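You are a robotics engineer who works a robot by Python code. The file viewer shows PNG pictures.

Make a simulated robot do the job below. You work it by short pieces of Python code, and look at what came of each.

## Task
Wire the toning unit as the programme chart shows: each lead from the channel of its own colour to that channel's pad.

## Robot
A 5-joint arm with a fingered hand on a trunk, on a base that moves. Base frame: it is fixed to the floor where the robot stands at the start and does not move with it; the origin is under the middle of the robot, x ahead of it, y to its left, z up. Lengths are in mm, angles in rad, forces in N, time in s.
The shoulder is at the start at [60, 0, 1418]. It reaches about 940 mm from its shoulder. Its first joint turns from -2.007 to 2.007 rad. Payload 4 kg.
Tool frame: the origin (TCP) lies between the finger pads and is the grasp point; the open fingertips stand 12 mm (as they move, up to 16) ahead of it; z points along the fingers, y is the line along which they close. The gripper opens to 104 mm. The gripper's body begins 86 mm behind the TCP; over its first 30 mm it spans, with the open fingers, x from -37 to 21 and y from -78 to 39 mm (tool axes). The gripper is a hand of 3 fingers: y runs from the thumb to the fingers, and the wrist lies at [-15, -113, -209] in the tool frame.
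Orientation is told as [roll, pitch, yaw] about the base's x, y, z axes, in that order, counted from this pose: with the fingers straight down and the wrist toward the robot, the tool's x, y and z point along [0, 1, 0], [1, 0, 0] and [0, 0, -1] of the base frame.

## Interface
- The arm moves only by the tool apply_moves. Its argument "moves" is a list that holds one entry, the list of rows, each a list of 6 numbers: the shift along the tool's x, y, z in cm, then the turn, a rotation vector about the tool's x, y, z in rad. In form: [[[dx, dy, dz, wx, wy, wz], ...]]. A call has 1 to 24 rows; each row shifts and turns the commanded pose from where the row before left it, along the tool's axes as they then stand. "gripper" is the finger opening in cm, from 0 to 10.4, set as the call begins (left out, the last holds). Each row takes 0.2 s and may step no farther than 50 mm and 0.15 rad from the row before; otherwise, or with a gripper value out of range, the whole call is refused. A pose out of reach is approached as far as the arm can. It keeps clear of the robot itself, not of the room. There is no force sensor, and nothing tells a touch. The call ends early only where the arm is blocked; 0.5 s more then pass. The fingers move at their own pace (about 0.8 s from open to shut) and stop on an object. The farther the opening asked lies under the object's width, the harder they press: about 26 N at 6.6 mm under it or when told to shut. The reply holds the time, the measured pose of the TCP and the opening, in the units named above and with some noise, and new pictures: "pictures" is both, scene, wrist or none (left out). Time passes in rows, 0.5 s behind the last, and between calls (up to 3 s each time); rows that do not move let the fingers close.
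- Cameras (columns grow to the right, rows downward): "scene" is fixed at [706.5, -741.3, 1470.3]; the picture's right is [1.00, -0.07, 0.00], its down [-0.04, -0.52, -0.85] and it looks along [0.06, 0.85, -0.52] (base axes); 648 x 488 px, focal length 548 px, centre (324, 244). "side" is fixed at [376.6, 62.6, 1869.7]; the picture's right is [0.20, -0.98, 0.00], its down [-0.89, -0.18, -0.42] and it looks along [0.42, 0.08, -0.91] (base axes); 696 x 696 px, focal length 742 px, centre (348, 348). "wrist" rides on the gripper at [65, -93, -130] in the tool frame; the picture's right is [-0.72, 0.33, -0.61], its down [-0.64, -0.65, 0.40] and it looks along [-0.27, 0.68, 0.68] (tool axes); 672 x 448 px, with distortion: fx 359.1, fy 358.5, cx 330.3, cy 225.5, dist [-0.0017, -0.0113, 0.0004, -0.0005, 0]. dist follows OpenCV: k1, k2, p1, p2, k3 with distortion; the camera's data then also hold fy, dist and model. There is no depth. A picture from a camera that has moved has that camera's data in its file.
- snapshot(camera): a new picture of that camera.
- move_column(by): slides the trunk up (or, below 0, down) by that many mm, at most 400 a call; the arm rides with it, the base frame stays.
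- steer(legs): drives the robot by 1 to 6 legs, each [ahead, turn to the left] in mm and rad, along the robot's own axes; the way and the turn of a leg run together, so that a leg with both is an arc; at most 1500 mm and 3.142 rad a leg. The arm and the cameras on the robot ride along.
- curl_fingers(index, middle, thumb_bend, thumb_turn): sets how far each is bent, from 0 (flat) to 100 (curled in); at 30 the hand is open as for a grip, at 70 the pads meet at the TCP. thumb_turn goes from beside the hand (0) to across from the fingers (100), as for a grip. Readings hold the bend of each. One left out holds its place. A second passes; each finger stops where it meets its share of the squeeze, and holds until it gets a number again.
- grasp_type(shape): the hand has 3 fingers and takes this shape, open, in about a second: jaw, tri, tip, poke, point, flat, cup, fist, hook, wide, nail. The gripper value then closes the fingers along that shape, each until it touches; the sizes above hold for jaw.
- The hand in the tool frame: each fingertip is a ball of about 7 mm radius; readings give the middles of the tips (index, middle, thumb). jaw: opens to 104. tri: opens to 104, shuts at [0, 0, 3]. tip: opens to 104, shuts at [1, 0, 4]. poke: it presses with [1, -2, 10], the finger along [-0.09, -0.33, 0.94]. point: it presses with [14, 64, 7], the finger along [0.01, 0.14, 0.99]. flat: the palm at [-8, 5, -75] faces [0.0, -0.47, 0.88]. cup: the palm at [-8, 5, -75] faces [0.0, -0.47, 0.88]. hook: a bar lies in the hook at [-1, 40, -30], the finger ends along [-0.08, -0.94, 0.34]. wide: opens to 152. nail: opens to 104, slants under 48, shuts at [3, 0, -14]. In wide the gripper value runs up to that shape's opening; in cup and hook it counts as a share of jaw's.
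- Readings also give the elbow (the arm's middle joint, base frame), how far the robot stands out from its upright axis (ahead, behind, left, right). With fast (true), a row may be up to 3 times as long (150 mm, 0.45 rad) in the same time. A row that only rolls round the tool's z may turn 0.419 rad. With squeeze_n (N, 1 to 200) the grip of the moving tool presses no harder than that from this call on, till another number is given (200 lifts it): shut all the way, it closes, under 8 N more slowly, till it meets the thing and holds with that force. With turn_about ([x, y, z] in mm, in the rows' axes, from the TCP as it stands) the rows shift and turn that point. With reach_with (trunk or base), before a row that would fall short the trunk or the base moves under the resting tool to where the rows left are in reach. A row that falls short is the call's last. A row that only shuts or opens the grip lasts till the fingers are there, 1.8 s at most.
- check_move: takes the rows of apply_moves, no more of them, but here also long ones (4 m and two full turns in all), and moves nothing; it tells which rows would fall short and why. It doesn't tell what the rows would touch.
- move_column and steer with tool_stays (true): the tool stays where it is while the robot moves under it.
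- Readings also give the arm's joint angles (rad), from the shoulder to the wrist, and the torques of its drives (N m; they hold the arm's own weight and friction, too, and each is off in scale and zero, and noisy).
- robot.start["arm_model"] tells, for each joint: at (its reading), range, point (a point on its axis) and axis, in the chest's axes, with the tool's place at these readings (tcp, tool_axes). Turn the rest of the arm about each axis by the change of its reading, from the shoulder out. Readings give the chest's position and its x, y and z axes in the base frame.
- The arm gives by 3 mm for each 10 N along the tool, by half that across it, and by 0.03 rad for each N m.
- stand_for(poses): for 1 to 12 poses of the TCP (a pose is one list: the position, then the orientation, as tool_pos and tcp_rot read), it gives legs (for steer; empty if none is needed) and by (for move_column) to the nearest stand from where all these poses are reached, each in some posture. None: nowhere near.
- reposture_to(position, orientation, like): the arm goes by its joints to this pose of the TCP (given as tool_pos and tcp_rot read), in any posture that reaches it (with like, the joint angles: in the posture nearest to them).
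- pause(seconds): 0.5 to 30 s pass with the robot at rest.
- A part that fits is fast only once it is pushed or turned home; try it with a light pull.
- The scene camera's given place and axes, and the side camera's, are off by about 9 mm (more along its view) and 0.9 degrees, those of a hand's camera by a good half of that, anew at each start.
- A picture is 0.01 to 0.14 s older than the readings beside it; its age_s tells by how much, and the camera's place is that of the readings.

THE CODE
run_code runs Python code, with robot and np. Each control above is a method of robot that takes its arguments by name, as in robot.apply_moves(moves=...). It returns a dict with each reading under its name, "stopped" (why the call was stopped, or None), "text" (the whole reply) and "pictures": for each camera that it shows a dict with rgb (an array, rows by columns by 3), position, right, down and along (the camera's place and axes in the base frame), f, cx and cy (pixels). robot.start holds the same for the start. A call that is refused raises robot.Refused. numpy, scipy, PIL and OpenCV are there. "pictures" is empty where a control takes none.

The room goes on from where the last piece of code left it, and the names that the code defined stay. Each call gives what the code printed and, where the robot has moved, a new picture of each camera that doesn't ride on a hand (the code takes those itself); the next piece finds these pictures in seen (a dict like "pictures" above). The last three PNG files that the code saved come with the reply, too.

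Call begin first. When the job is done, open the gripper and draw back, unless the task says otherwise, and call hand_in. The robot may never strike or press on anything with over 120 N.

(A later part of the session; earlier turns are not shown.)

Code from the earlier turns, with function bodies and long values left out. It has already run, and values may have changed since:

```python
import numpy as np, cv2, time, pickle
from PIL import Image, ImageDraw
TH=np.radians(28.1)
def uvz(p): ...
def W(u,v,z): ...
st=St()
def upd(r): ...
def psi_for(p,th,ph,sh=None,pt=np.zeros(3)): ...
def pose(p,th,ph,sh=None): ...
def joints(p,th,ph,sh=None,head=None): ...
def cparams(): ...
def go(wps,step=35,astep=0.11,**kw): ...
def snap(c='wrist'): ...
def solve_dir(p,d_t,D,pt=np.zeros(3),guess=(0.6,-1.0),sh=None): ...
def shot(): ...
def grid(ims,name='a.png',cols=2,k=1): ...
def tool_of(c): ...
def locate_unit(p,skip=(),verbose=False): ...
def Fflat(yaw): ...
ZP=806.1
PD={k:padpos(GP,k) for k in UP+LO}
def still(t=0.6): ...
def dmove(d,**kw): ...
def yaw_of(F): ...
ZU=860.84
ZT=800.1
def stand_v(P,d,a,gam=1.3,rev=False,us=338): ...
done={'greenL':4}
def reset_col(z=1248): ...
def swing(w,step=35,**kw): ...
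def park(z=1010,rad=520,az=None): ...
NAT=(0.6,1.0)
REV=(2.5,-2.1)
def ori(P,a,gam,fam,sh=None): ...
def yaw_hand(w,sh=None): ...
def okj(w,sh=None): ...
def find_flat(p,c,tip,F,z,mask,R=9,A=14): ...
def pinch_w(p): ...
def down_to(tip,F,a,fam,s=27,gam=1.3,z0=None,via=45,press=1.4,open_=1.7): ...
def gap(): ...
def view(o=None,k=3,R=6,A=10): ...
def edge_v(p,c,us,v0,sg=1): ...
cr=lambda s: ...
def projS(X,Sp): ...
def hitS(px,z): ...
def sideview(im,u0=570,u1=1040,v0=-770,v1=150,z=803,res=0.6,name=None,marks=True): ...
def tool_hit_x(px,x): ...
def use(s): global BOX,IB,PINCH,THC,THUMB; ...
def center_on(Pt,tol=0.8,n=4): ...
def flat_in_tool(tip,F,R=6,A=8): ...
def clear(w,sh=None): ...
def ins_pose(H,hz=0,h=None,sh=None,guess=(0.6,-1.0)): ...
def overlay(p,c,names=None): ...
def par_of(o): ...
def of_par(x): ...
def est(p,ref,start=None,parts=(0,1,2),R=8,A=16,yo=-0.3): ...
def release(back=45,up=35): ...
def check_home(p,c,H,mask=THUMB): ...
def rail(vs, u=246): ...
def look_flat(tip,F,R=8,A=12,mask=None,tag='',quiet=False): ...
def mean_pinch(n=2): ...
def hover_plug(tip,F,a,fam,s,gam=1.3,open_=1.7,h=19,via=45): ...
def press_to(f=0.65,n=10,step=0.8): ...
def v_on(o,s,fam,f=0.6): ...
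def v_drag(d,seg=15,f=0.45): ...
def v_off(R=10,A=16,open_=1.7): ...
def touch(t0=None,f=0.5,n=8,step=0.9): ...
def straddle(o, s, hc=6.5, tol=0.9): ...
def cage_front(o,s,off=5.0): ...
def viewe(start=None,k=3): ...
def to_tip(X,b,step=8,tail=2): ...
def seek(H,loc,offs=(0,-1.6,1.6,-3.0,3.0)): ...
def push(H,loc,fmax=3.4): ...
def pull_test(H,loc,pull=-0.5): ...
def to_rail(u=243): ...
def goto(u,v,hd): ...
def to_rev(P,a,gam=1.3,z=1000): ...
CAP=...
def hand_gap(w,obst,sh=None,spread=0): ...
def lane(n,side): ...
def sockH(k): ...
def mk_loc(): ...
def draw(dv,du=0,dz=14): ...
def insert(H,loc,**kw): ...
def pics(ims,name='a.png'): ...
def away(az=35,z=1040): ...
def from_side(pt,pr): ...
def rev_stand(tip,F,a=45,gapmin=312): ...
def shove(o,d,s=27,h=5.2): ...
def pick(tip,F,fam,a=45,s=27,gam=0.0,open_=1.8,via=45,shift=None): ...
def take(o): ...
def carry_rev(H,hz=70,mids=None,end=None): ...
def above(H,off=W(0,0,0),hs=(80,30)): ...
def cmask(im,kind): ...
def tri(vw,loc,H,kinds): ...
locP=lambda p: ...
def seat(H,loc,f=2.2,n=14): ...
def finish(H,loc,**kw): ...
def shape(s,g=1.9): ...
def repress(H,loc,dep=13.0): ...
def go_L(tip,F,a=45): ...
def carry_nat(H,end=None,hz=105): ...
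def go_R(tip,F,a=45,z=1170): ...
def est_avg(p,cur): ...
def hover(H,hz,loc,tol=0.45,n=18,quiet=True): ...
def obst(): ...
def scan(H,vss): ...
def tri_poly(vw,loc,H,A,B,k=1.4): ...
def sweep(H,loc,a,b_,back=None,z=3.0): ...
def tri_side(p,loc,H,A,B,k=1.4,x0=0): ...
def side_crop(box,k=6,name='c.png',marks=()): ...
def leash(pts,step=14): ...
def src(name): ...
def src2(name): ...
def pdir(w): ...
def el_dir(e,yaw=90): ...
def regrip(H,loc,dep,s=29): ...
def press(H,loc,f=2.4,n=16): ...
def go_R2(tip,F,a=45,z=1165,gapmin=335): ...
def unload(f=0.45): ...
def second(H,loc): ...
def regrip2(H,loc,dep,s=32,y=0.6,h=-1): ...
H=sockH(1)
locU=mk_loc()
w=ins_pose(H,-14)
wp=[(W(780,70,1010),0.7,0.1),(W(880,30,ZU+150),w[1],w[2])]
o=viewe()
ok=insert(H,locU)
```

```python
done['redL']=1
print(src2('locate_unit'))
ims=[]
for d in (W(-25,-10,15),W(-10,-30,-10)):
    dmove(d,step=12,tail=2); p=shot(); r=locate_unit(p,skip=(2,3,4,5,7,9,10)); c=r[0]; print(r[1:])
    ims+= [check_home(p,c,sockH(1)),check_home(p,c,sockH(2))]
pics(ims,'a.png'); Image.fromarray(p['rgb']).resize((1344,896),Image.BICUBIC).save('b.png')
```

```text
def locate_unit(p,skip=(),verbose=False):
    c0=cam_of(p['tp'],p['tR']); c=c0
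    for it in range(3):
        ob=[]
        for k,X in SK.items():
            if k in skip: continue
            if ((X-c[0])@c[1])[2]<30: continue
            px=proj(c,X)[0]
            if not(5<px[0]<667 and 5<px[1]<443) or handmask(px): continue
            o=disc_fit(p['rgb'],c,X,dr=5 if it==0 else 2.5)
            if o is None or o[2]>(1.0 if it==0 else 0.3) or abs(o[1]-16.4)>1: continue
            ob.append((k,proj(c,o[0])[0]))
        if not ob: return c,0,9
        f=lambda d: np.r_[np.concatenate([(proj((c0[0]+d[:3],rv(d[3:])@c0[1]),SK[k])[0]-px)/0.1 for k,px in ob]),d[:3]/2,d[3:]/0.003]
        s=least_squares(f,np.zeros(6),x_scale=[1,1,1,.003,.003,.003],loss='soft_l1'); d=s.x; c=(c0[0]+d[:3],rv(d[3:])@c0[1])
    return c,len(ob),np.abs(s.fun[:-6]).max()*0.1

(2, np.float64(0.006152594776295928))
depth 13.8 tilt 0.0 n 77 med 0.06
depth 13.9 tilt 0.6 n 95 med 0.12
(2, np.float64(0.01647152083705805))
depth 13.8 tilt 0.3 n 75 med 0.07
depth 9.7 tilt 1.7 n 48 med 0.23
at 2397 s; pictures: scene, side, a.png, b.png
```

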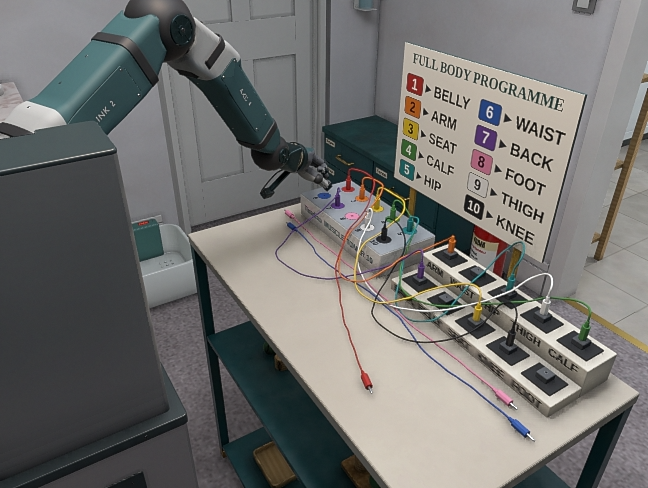

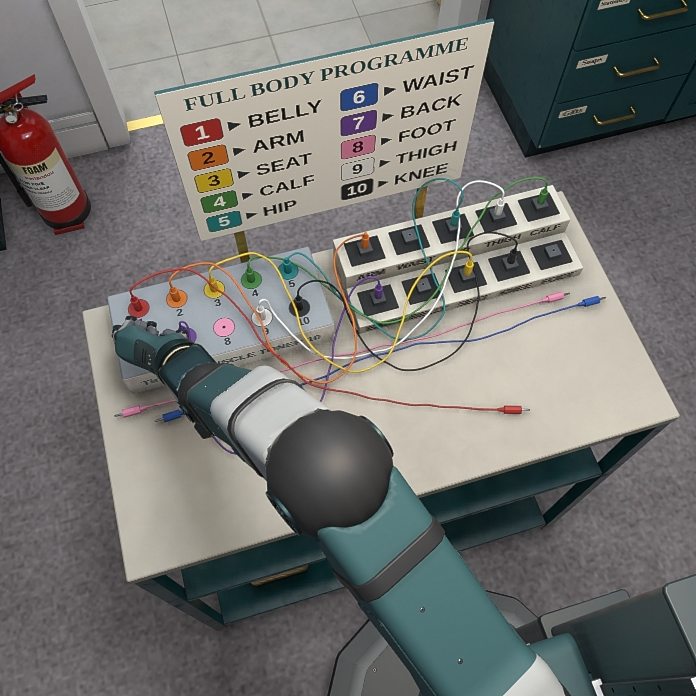

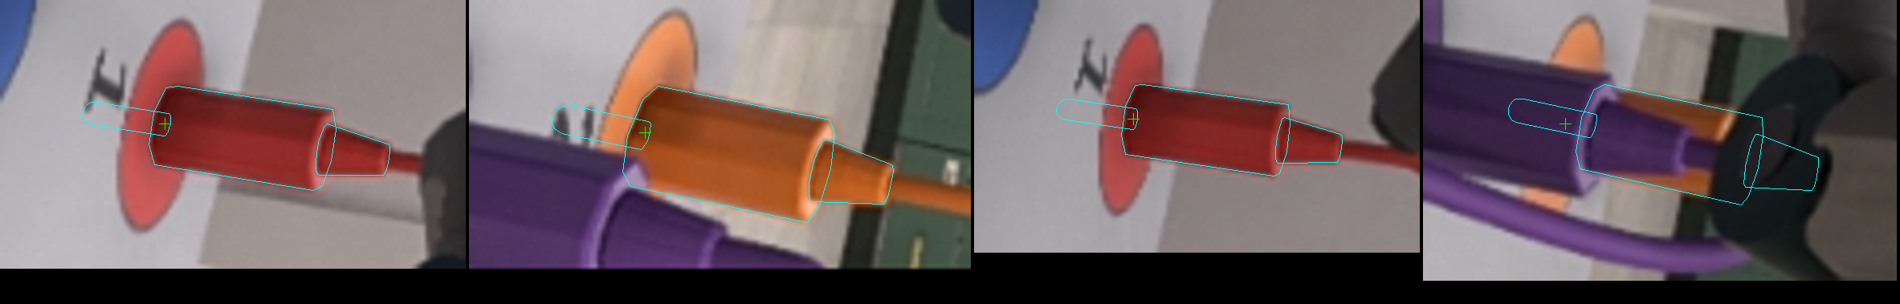

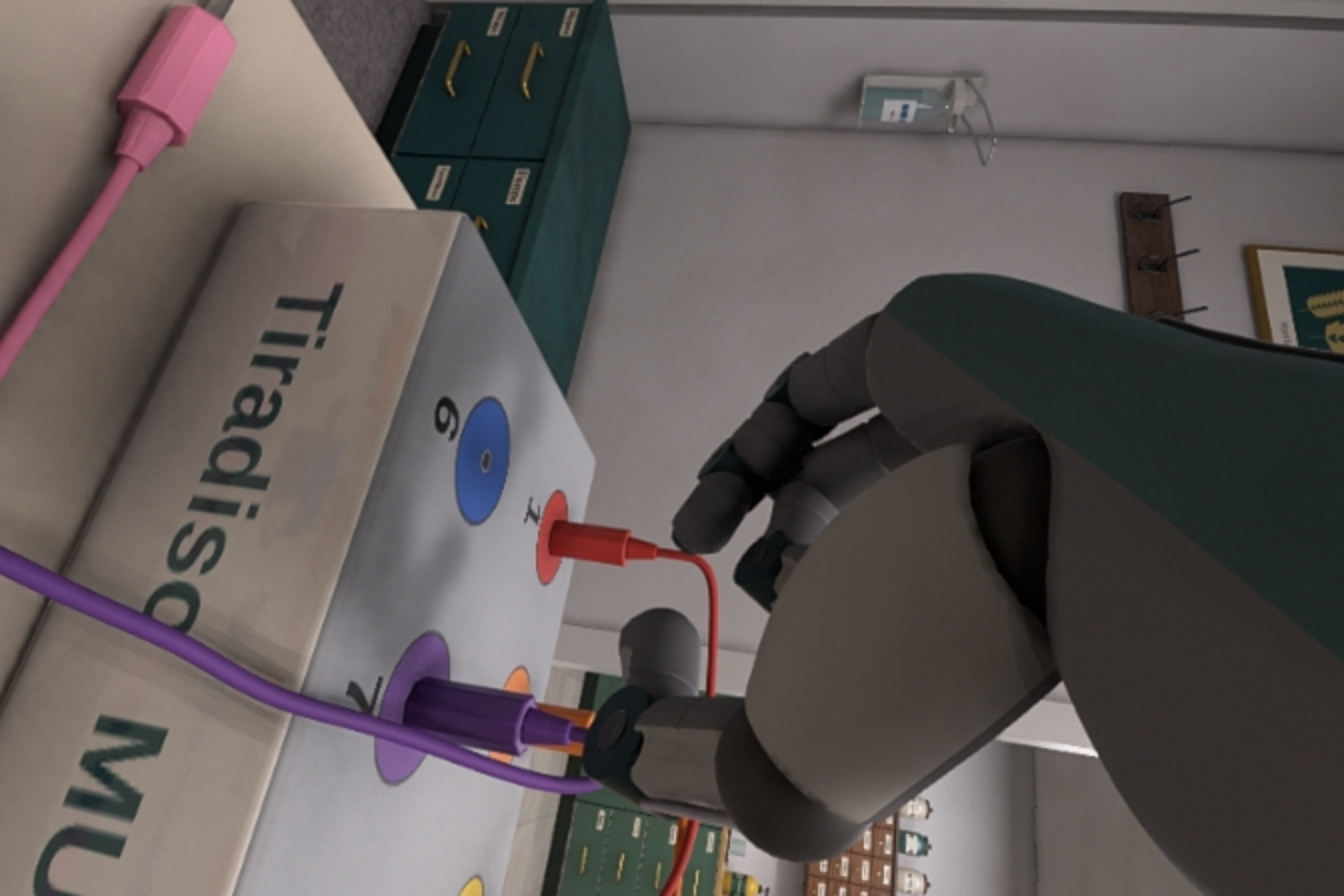

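```python
dmove(W(-30,20,40),step=14); away(az=35)
side_crop((440,370,580,450),k=8,name='a.png')
```

```text
at 2401 s; pictures: scene, side, a.png
```

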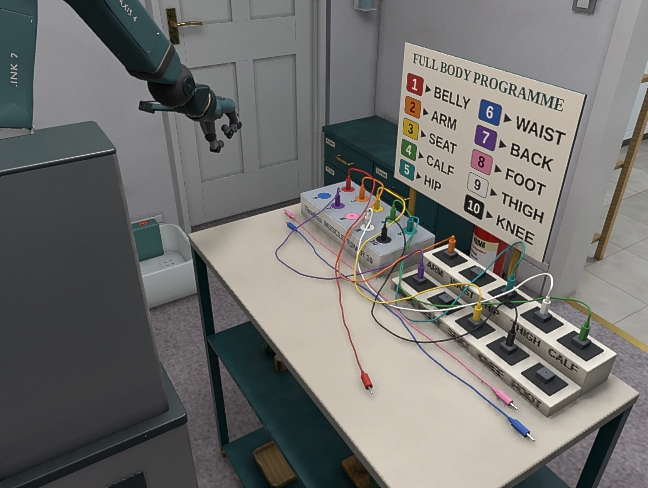

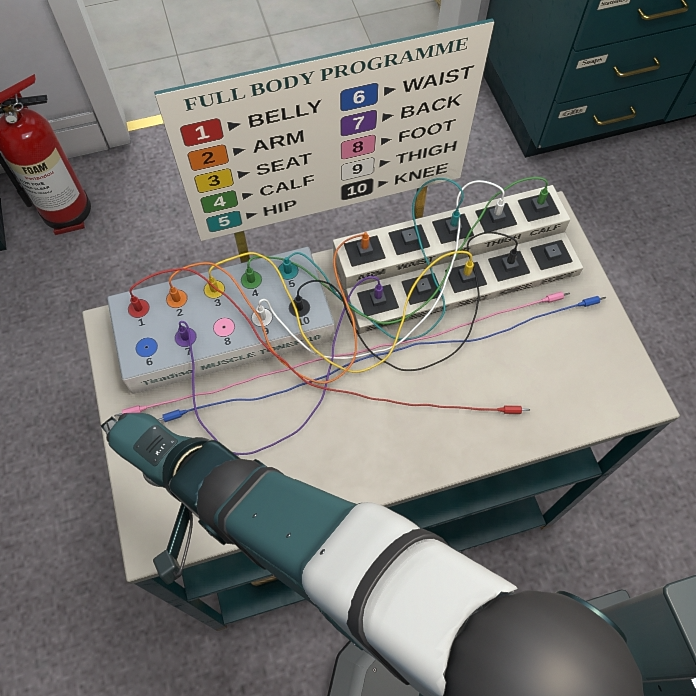

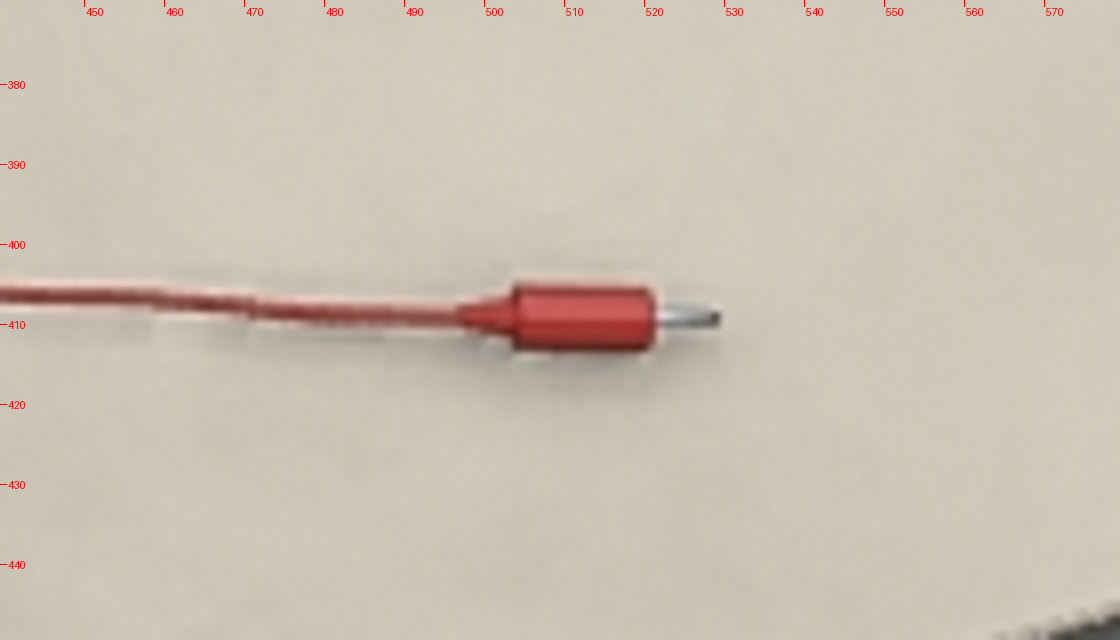

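```python
tip,F=from_side((529.5,409.2),(496.7,408.8)); print(uvz(tip),np.degrees(yaw_of(F)))
F2=Fflat(yaw_of(F)+np.radians(4))
go_R2(tip,F2,gapmin=325)
ok=(not st.bad) and pick(tip,F,REV,s=28.5); print(ok); pics(st.ims,'a.png')
H=PD['BELLY']
if ok:
    w=ins_pose(H,-14); print(hand_gap(w,obst(),spread=6),clear(w))
```

```text
[ 664.02 -510.53  806.1 ] -107.78482141995549
stand [ 259. -681.   30.] rho 580 gap 329
base [ 242.22 -685.6  1136.9 ] head 89.3 []
base [ 257.88 -679.   1137.1 ] head 29.0 []
skew -3.8 ok True
seen [ 664.3 -510. ] yaw -108.0 s 29.8 h 17.7 y 7.5 a 45.1 dy 3.3 n 105 med 0.28 sc 0.88
touch 2.4/-0.02 2.1/-0.41 1.9/-0.73
down [ 662.6 -511. ] yaw -115.3 s 30.3 h 2.1 y -2.2 a 45.2 dy 11.1 n 128 med 0.15 sc 0.84
  gap 22.2 s 30.2 h 1.8 y -1.3 a 43.2 dy 5.9 n 121 med 0.26 sc 0.96 [3.3, 9.8, -13.8] [1.2, -12.4, -15.5]
  gap 22.0 s 30.2 h 1.5 y -1.0 a 42.6 dy -1.1 n 122 med 0.23 sc 0.95 [4.5, 10.3, -12.8] [2.5, -11.7, -15.4]
True
(14.1, 'purpleR', 6) umax 940 zmin body 891 cam [ 751. -450.  887.] wrist [ 736. -471. 1001.]
at 2434 s; pictures: scene, side, a.png
```

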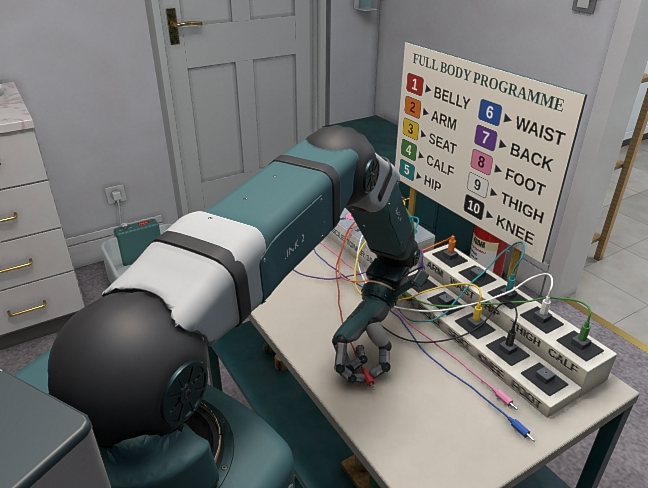

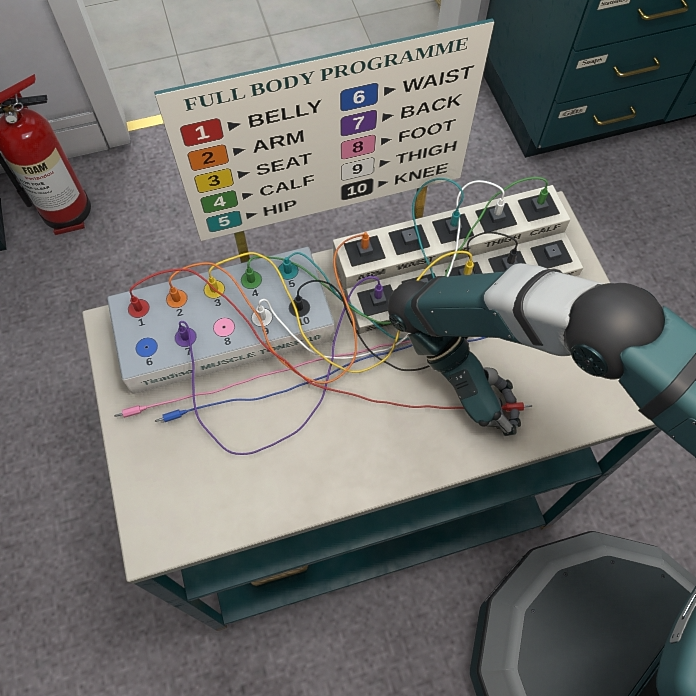

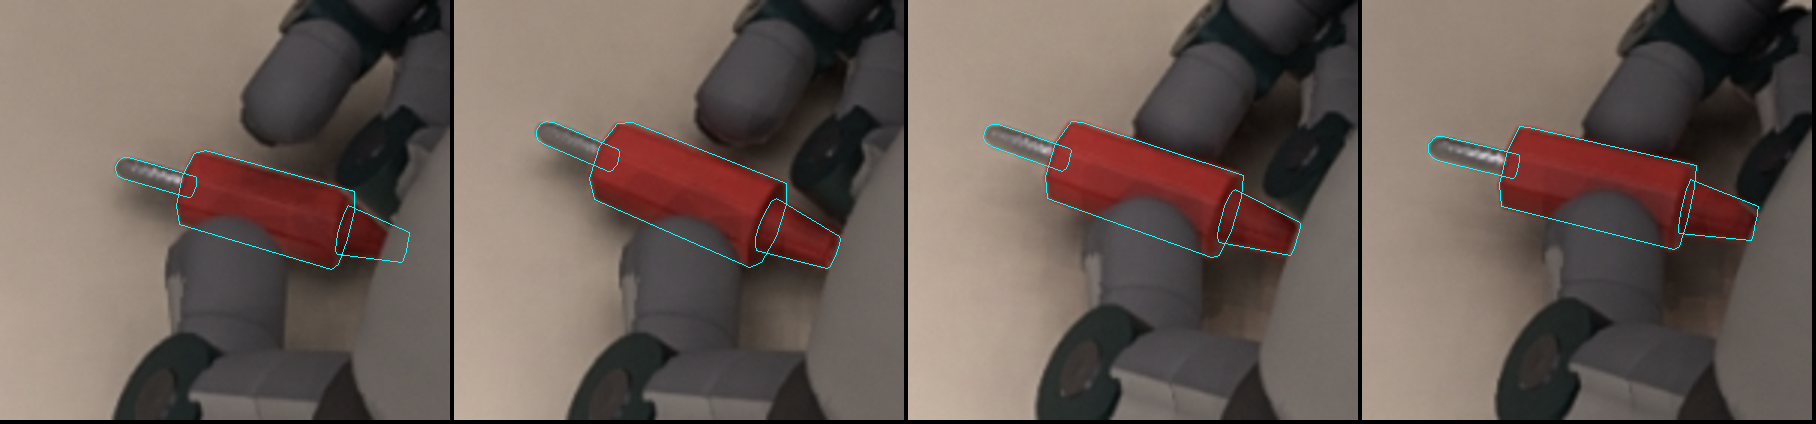

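```python
ok=carry_rev(H,end=(830,-440)); print(ok)
if ok: vw=above(H,hs=(90,45))
```

```text
psi 23 True 492 umax 940 zmin body 891 cam [ 751. -450.  887.] wrist [ 736. -471. 1001.]
  gap 22.0 s 30.5 h 1.9 y -0.8 a 42.3 dy -2.2 n 125 med 0.24 sc 0.96 [4.5, 10.3, -12.8] [2.5, -11.7, -15.4]
True
  gap 22.0 s 30.4 h 1.7 y -1.0 a 42.2 dy -2.2 n 124 med 0.24 sc 0.95 [4.5, 10.3, -12.8] [2.5, -11.7, -15.4]
  gap 22.0 s 30.5 h 1.8 y -0.9 a 41.8 dy -2.6 n 124 med 0.16 sc 0.92 [4.5, 10.3, -12.8] [2.5, -11.7, -15.4]
at 2447 s; pictures: scene, side, b.png
```

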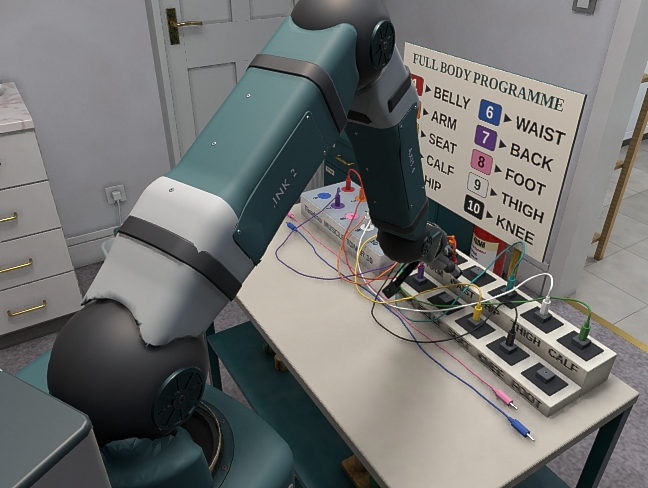

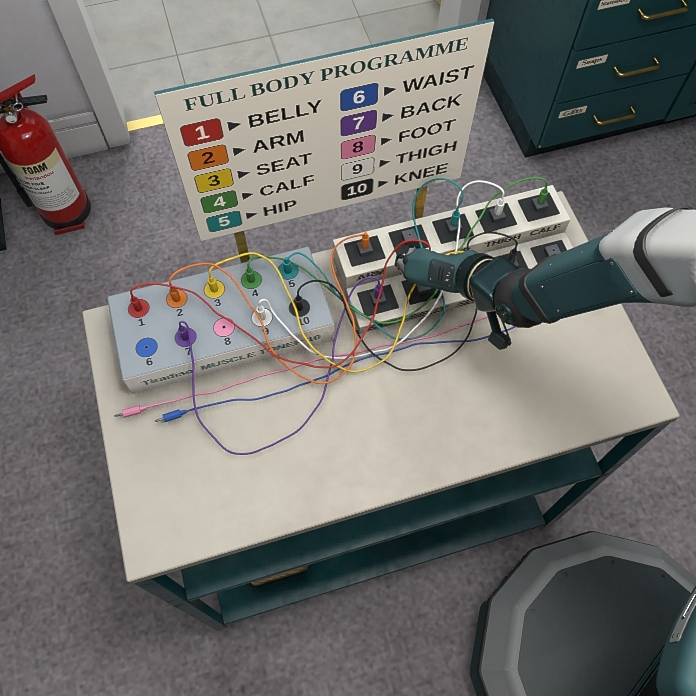

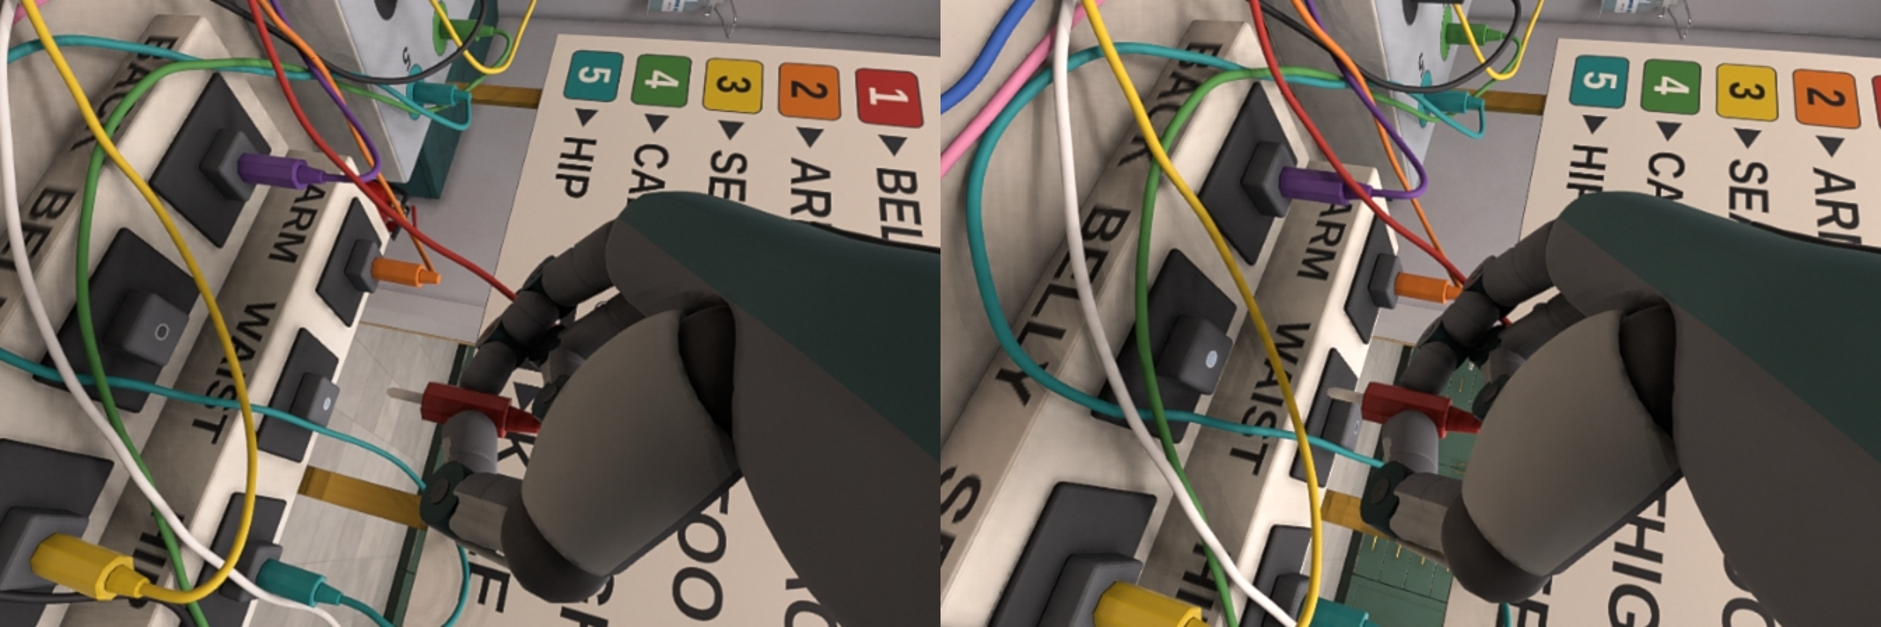

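```python
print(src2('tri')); 
tri(vw,locP,H,['yellow','green','teal'])
```

```text
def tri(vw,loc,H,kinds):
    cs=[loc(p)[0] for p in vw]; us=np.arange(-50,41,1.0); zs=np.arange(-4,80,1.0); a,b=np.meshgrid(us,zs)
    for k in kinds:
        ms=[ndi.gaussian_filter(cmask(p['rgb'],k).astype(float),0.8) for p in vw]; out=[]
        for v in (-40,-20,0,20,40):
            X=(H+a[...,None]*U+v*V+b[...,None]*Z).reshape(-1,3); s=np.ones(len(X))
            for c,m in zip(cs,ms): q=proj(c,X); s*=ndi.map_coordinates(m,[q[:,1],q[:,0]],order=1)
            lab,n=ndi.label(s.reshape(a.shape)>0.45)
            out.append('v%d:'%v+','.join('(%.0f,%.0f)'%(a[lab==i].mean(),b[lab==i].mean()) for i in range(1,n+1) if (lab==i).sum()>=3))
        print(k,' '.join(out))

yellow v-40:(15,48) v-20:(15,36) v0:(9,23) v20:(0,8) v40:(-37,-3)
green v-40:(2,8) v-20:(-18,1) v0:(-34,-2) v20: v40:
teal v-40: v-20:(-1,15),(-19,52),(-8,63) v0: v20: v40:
at 2447 s; pictures: none, as the robot has not moved
```

```python
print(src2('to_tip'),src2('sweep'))
p=shot(); c=locP(p)[0]; b=tool_of(c)[0]-st.cp; ims=[]
for X in (H+W(-16,0,40),H+W(-16,0,6),H+W(4,0,6),H+W(0,0,6)):
    to_tip(X,b); p=shot(); ims.append(p['rgb'][130:400,120:430])
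grid(ims,'a.png',k=2.6); st.ims=[]; o=viewe()
```

```text
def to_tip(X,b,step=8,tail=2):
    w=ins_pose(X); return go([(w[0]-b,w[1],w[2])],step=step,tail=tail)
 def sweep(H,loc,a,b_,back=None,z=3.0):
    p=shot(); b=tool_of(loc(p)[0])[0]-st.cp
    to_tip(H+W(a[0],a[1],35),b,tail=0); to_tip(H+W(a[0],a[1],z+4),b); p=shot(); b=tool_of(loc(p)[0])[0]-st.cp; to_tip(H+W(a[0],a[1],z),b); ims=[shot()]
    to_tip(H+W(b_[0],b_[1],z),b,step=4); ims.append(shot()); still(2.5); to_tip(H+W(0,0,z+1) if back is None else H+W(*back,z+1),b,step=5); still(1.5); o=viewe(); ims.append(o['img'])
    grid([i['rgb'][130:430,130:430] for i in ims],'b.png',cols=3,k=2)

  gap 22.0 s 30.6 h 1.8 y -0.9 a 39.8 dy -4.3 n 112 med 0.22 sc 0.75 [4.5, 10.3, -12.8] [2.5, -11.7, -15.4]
at 2451 s; pictures: scene, side, a.png
```

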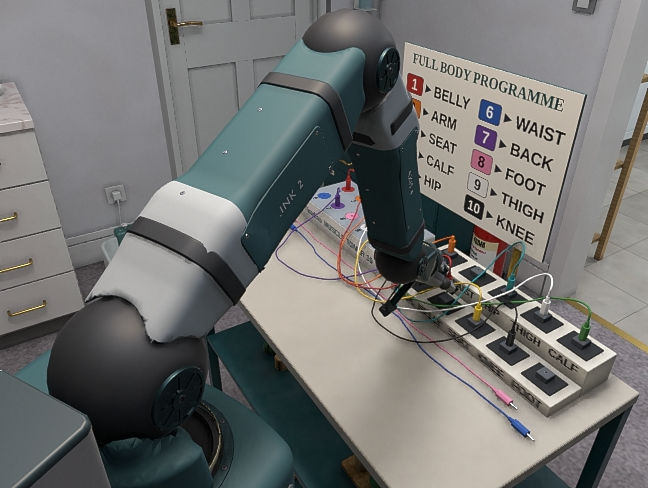

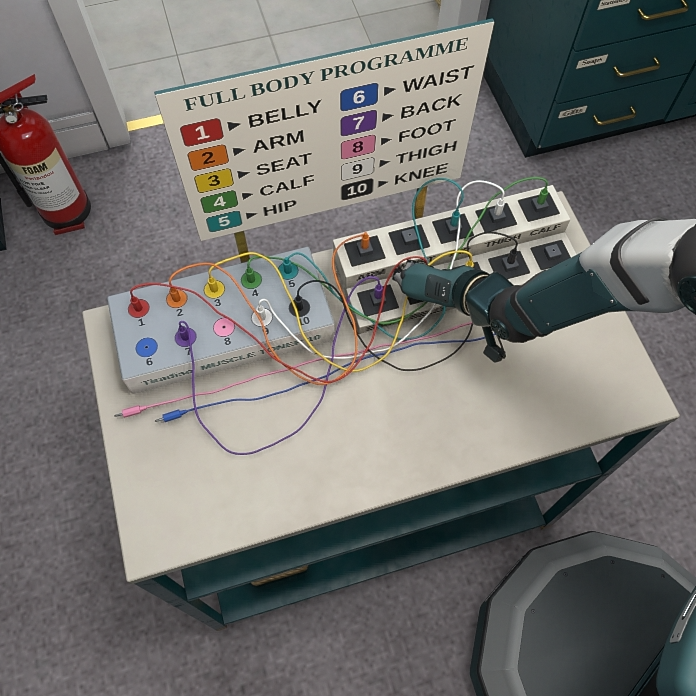

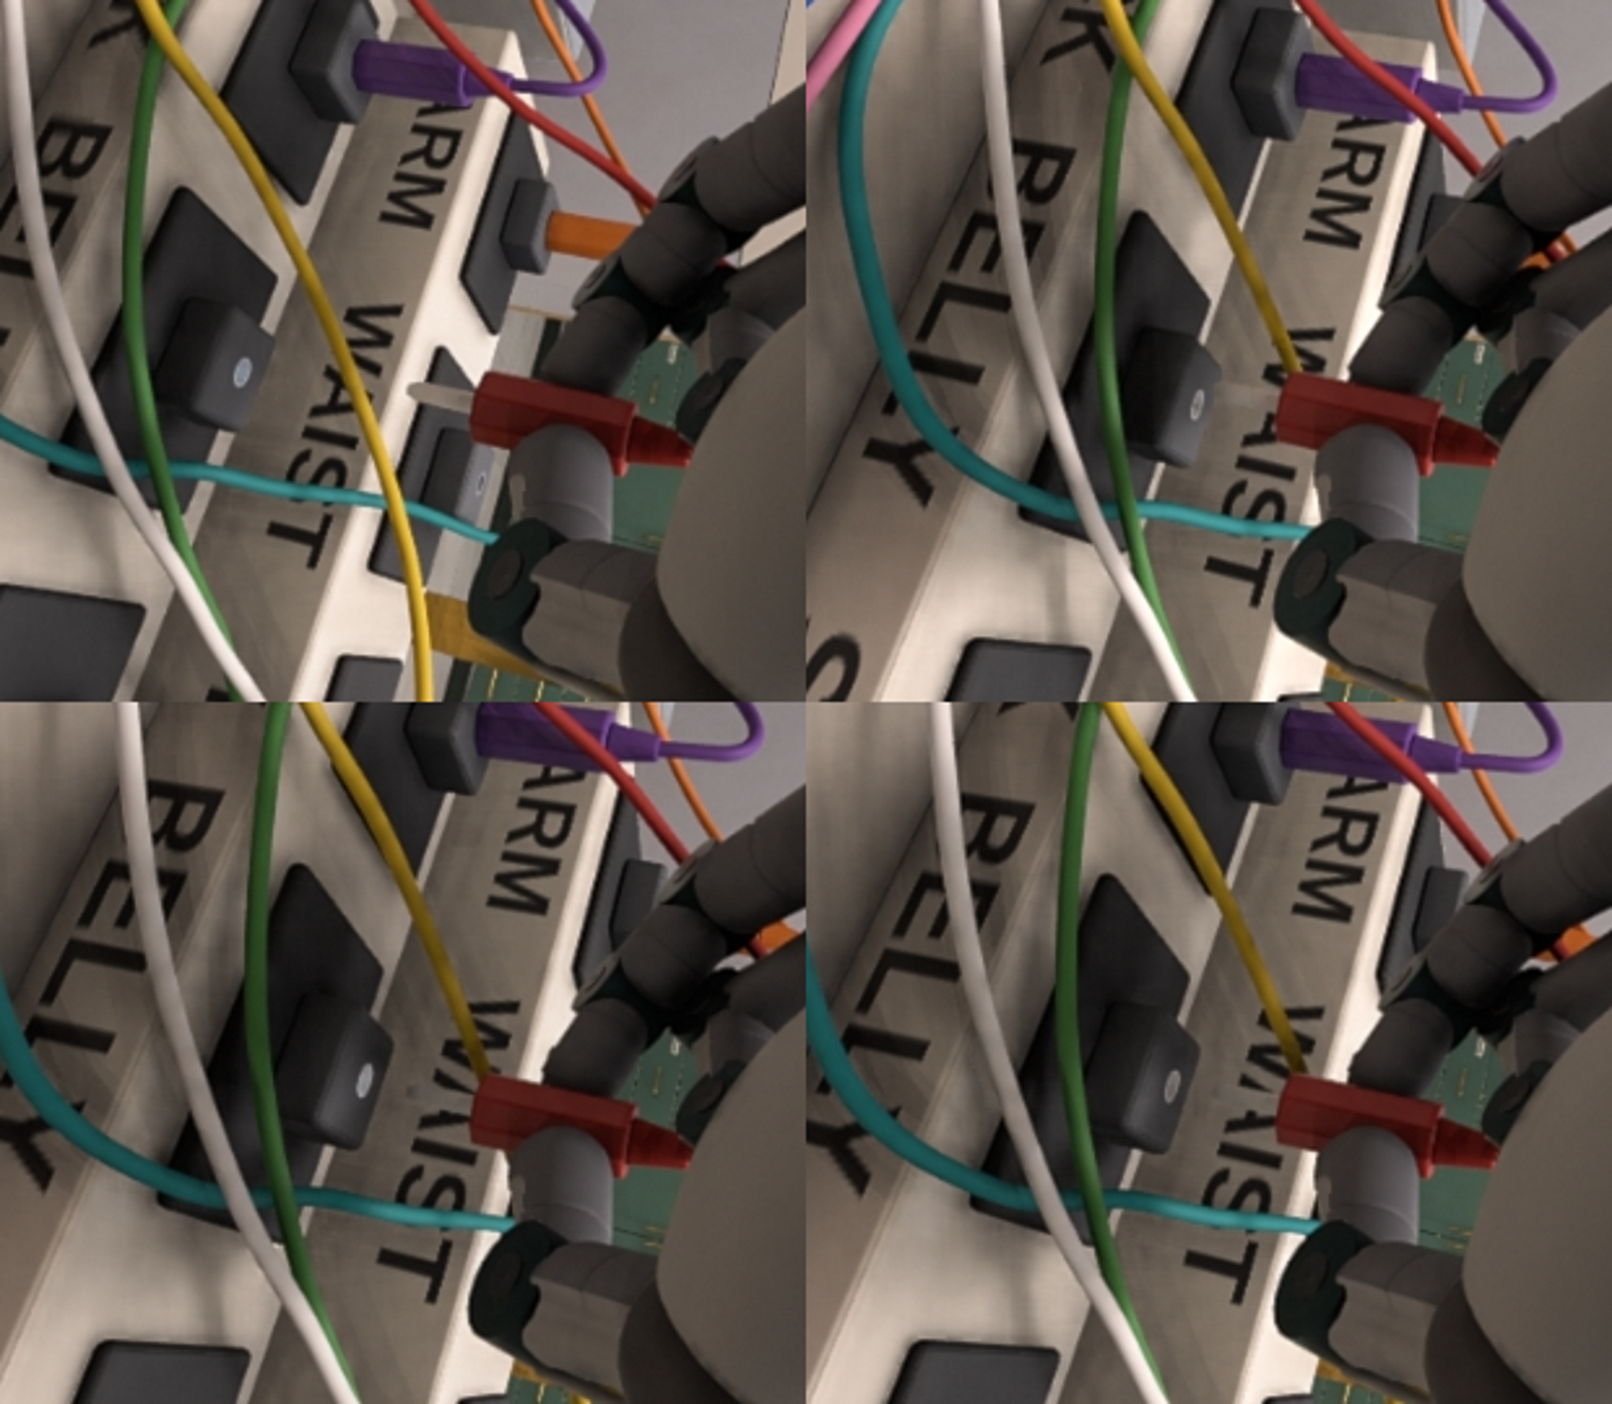

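```python
ok=insert(H,locP); print(ok); pics(st.ims,'a.png')
```

```text
hover 0.1 0.1 err [ 0.1 -0.   0.9] n124 tilt 0.2 s 30.6 h 1.8 y -0.8 a 39.8 dy -4.2 n 124 med 0.33 sc 0.76
off 0.0: depth 4.2 force 0.35 slip [ 0.1 -0.4  0. ] steps 6
push 5.4/0.7 5.8/0.8 7.1/0.5 8.4/0.3 9.5/0.4 9.8/0.6 9.9/0.8 10.5/1.1 10.8/1.4 11.4/1.7 12.0/1.7 12.7/2.1 13.2/2.2 15.7/1.6 15.7/1.9 16.6/2.0 16.9/2.4 slip [ 0.3 -0.1  2. ] xy [1.3 0.7]
pull -0.86 hand depth 15.0 100
seat 15.5/0.9 15.8/1.1 15.9/1.7 16.1/2.1 16.3/2.1 16.7/2.4 left -0.02
depth 13.8 tilt 0.5 n 70 med 0.27
True
at 2483 s; pictures: scene, side, a.png
```

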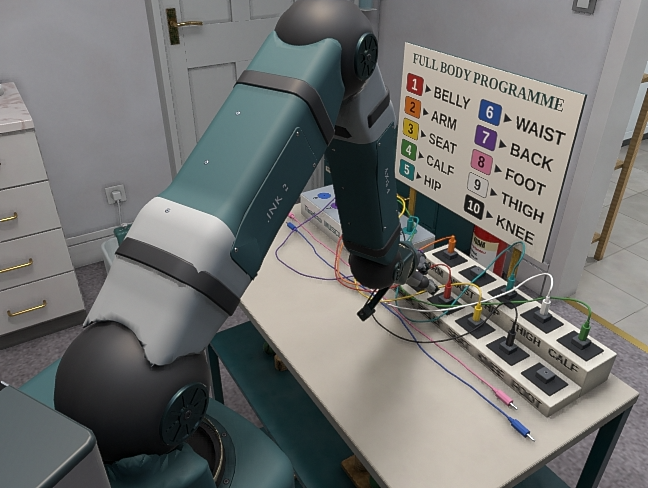

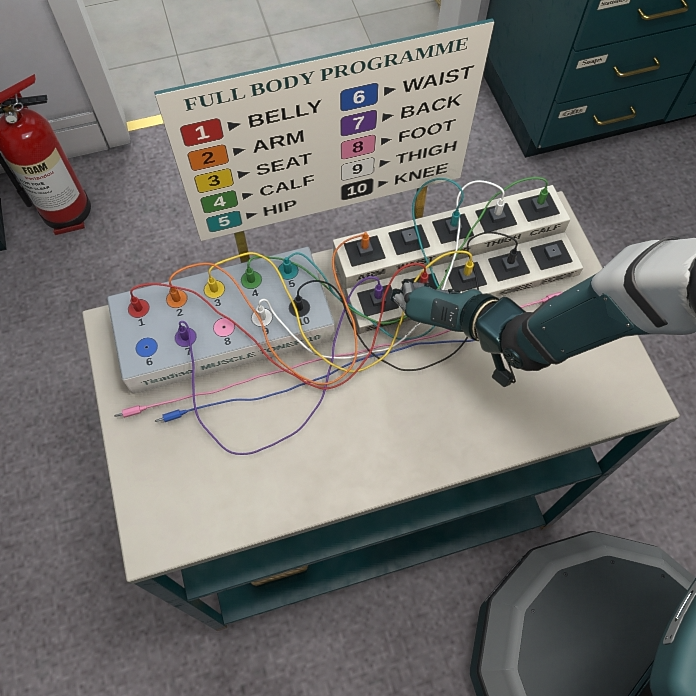

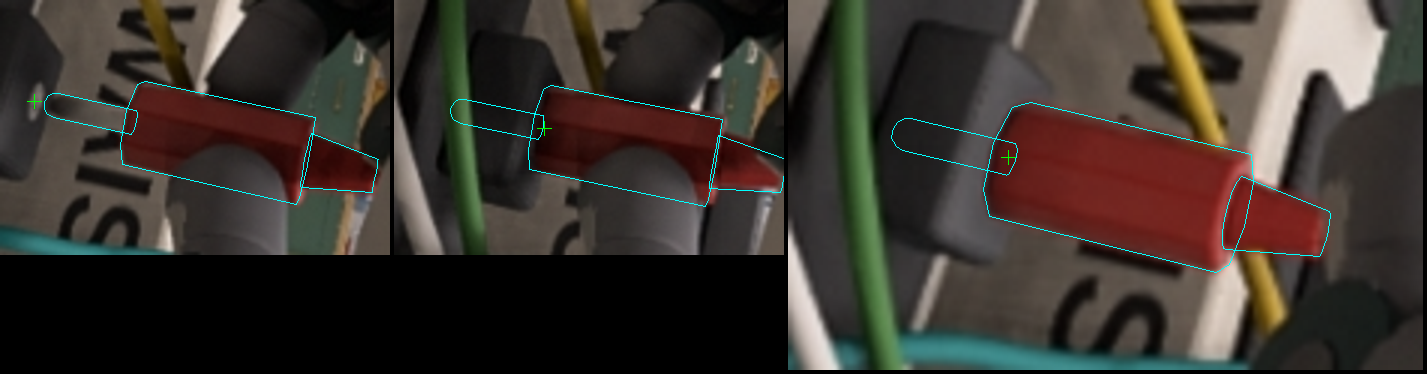

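```python
done['redR']='BELLY'
dmove(W(-30,-20,25),step=10,tail=2); p=shot(); c=locP(p)[0]; i1=check_home(p,c,H)
Image.fromarray(p['rgb']).resize((1344,896),Image.BICUBIC).save('b.png')
away(az=0)
im=snap('side'); sideview(im,u0=540,u1=1040,v0=-790,v1=160,res=0.6,name='a.png')
```

```text
depth 13.6 tilt 0.2 n 79 med 0.35
at 2489 s; pictures: scene, side, b.png, a.png
```

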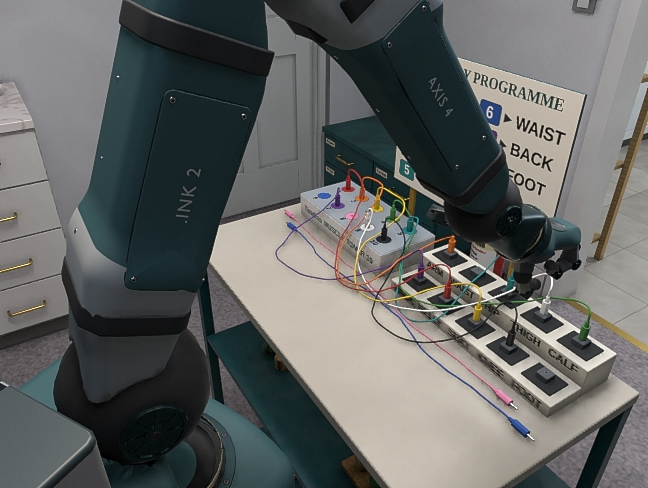

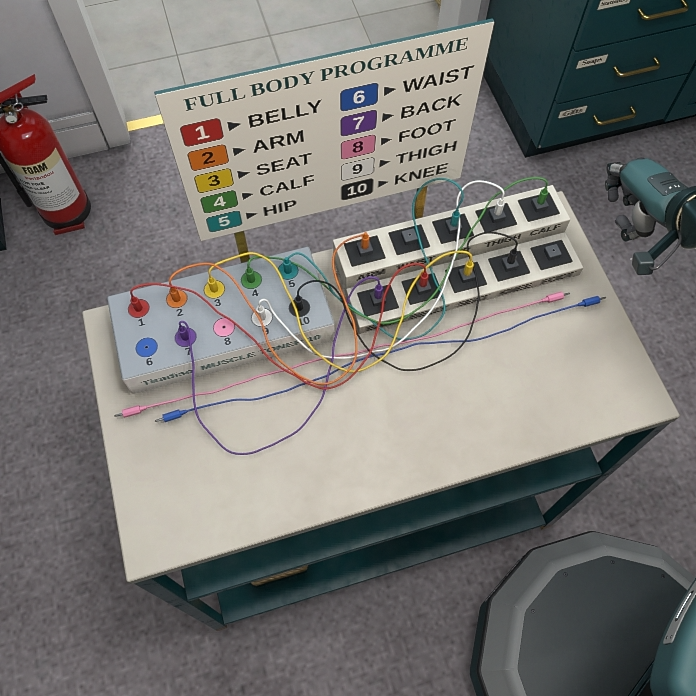

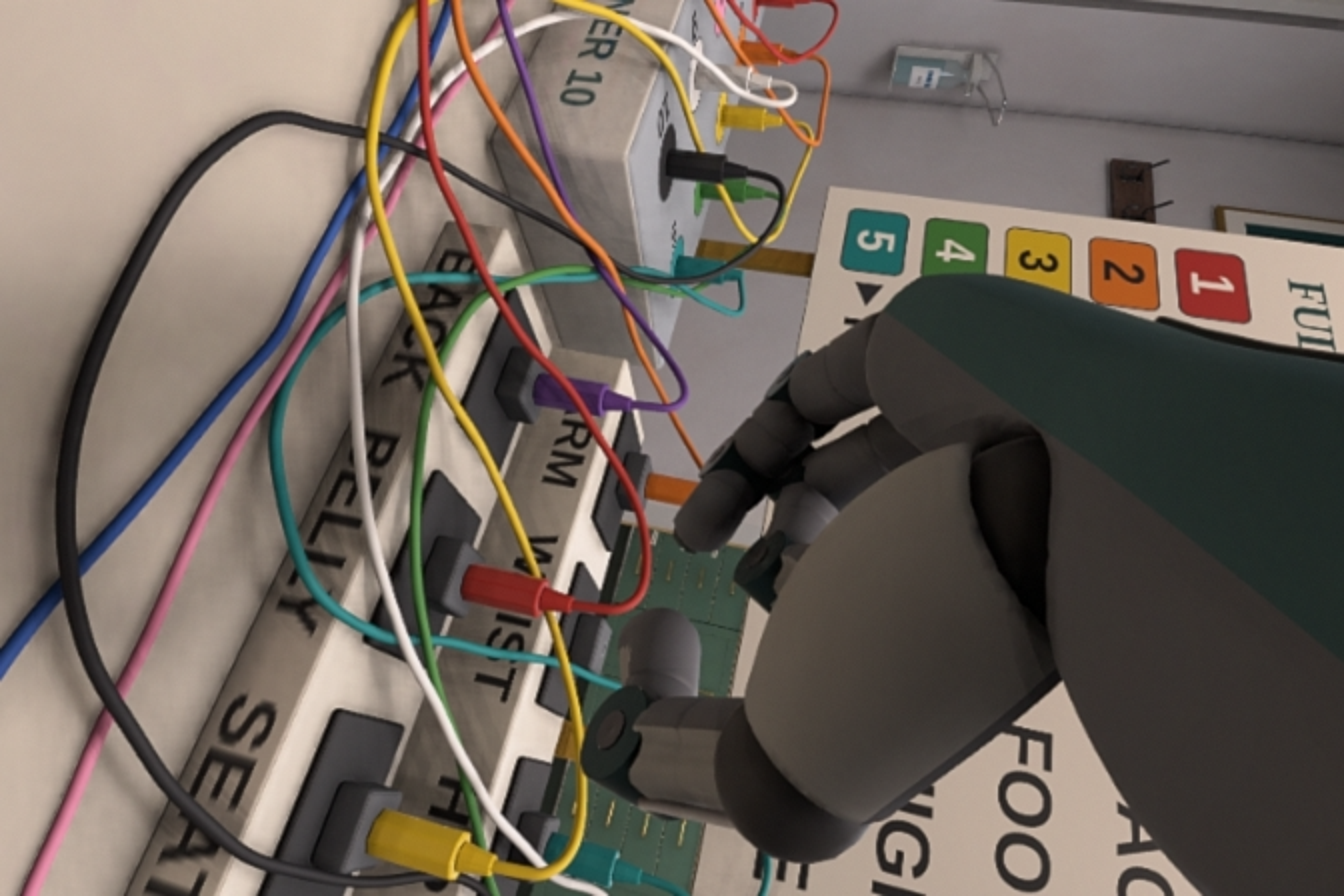

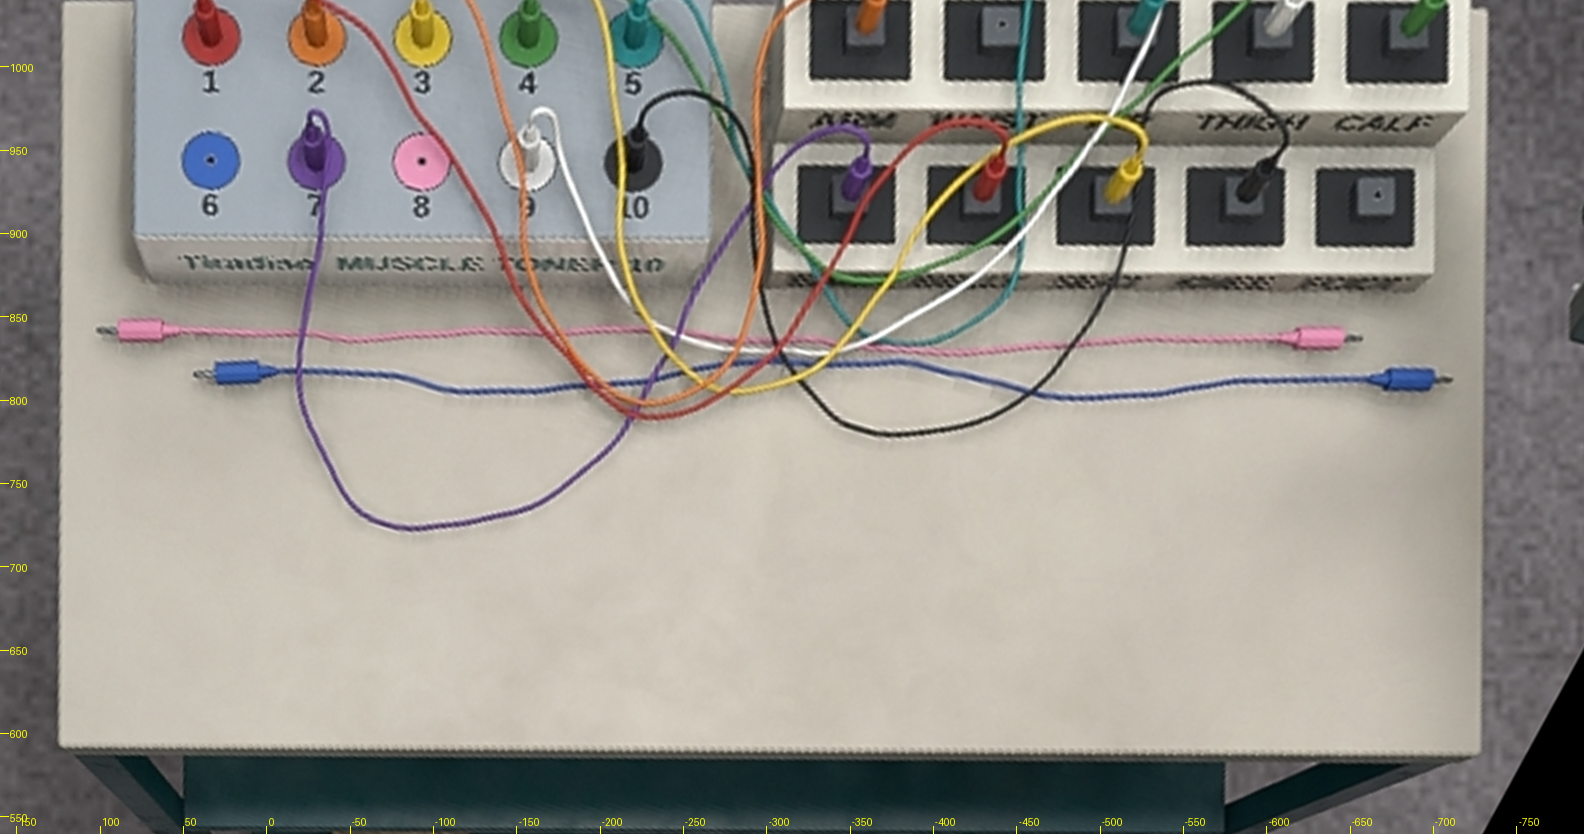

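```python
print(CAP)
def pts_of(w,sh=None,spread=6,cap='nail'):
    P,R=pose(*w,sh=sh); out=[]
    for i,(a,b,r) in enumerate(CAP[cap]):
        for t in np.linspace(0,1,7):
            q=np.array(a)*(1-t)+np.array(b)*t; q=q+[0,spread*np.sign(q[1])*max(0,min(1,(q[2]+100)/80)),0]; out.append((uvz(P+R@q),r,i))
    return out
BOXES={'unit':((866,-250,800),(1013,72,861)),'lower':((868,-685,800),(942,-305,830)),'upper':((942,-685,800),(1018,-305,865))}
def box_gap(w,sh=None,spread=6):
    best=(1e9,)
    for X,r,i in pts_of(w,sh,spread):
        for nm,(lo,hi) in BOXES.items():
            d=np.linalg.norm(np.maximum(0,np.maximum(np.array(lo)-X,X-np.array(hi))))-r
            if d<best[0]: best=(round(float(d),1),nm,i,X.round())
    return best
for nm,(u,v) in {'blue':(816,48),'pink':(840,102)}.items():
  for yaw in (75,82,90,100):
    tip=W(u,v,ZP); F=Fflat(np.radians(yaw)); P=tip-29*Fflat(np.pi/2)[:,0]+[0,0,1]
    vs=stand_v(P,F[:,0],45,0.5,us=245); sh=W(245,vs,1160); w=ori(P,45,1.3,NAT,sh=sh); j=joints(*w,sh=sh)
    print(nm,yaw,round(vs),j and round(j['D']),box_gap(w,sh),hand_gap(w,obst(),sh,6))
```

```text
{'nail': [((2, -12, -15), (2, -36, -26), 7.5), ((2, -36, -26), (2, -36, -26), 10.5), ((2, -36, -26), (0, -44, -52), 9.5), ((0, -44, -52), (-5, -42, -90), 17), ((3, 10, -13), (3, 27, -23), 7.5), ((3, 27, -23), (4, 36, -42), 9.5), ((4, 36, -42), (5, 28, -80), 11), ((-9, 12, -38), (-10, 30, -50), 9.5), ((-8, -40, -100), (-8, 15, -100), 28), ((65, -93, -130), (65, -93, -130), 22)]}
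blue 75 -327 533 (4.3, 'unit', 6, array([851., -10., 827.])) (48.4, 'purpleL', 6)
blue 82 -427 585 (1.0, 'unit', 6, array([854.,  -5., 827.])) (47.3, 'purpleL', 6)
blue 90 -566 672 (-2.0, 'unit', 6, array([857.,   0., 827.])) (46.3, 'purpleL', 6)
blue 100 -804 None (-5.6, 'unit', 8, array([844., -45., 860.])) (34.6, 'purpleL', 8)
pink 75 -286 558 (-11.0, 'unit', 6, array([875.,  44., 827.])) (48.4, 'purpleL', 8)
pink 82 -390 612 (-11.0, 'unit', 6, array([878.,  49., 827.])) (41.0, 'purpleL', 8)
pink 90 -534 None (-18.0, 'unit', 8, array([856.,   5., 860.])) (33.7, 'purpleL', 8)
pink 100 -783 None (-28.0, 'unit', 8, array([868.,   9., 860.])) (27.2, 'purpleL', 8)
at 2489 s; pictures: none, as the robot has not moved
```

```python
park(z=1060,az=st.head); to_rail(); rail(-120); reset_col(1170)
upd(robot.grasp_type(shape='poke')); still(0.6); print(st.r['fingertips'],st.r.get('opening'))
FT=np.array(st.r['fingertips'][0],float)
def poke_pose(u,v,h,tilt=20):
    X=W(u,v,ZT+7+h); az=np.arctan2(v-uvz(st.sh)[1],u-uvz(st.sh)[0]); t=np.radians(tilt)
    return solve_dir(X,[0,0,1.],W(np.sin(t)*np.cos(az),np.sin(t)*np.sin(az),-np.cos(t)),pt=FT,guess=(0.8,0.0))
w=poke_pose(835,12,17); print(okj(w),np.degrees(w[1:]),clear(w),[uvz(pose(*w)[0]+pose(*w)[1]@np.array(f)).round() for f in st.r['fingertips']])
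w=poke_pose(780,12,130); swing(w,tail=2)
p=shot(); Image.fromarray(p['rgb']).resize((1344,896),Image.BICUBIC).save('b.png')
```

```text
base [ 242.78 -686.47 1146.5 ] head 89.9 []
base [ 244.16 -176.05 1145.7 ] head 89.8 []
[[2.6, -1.1, 2.9], [-8.4, -3.8, -47.5], [5.9, -2.2, -41.0]] None
True [33.02  0.99] umax 859 zmin body 881 cam [697.  50. 918.] wrist [663. -39. 985.] [array([835.,  12., 824.]), array([818.,  -3., 870.]), array([819.,  12., 865.])]
at 2507 s; pictures: scene, side, b.png
```

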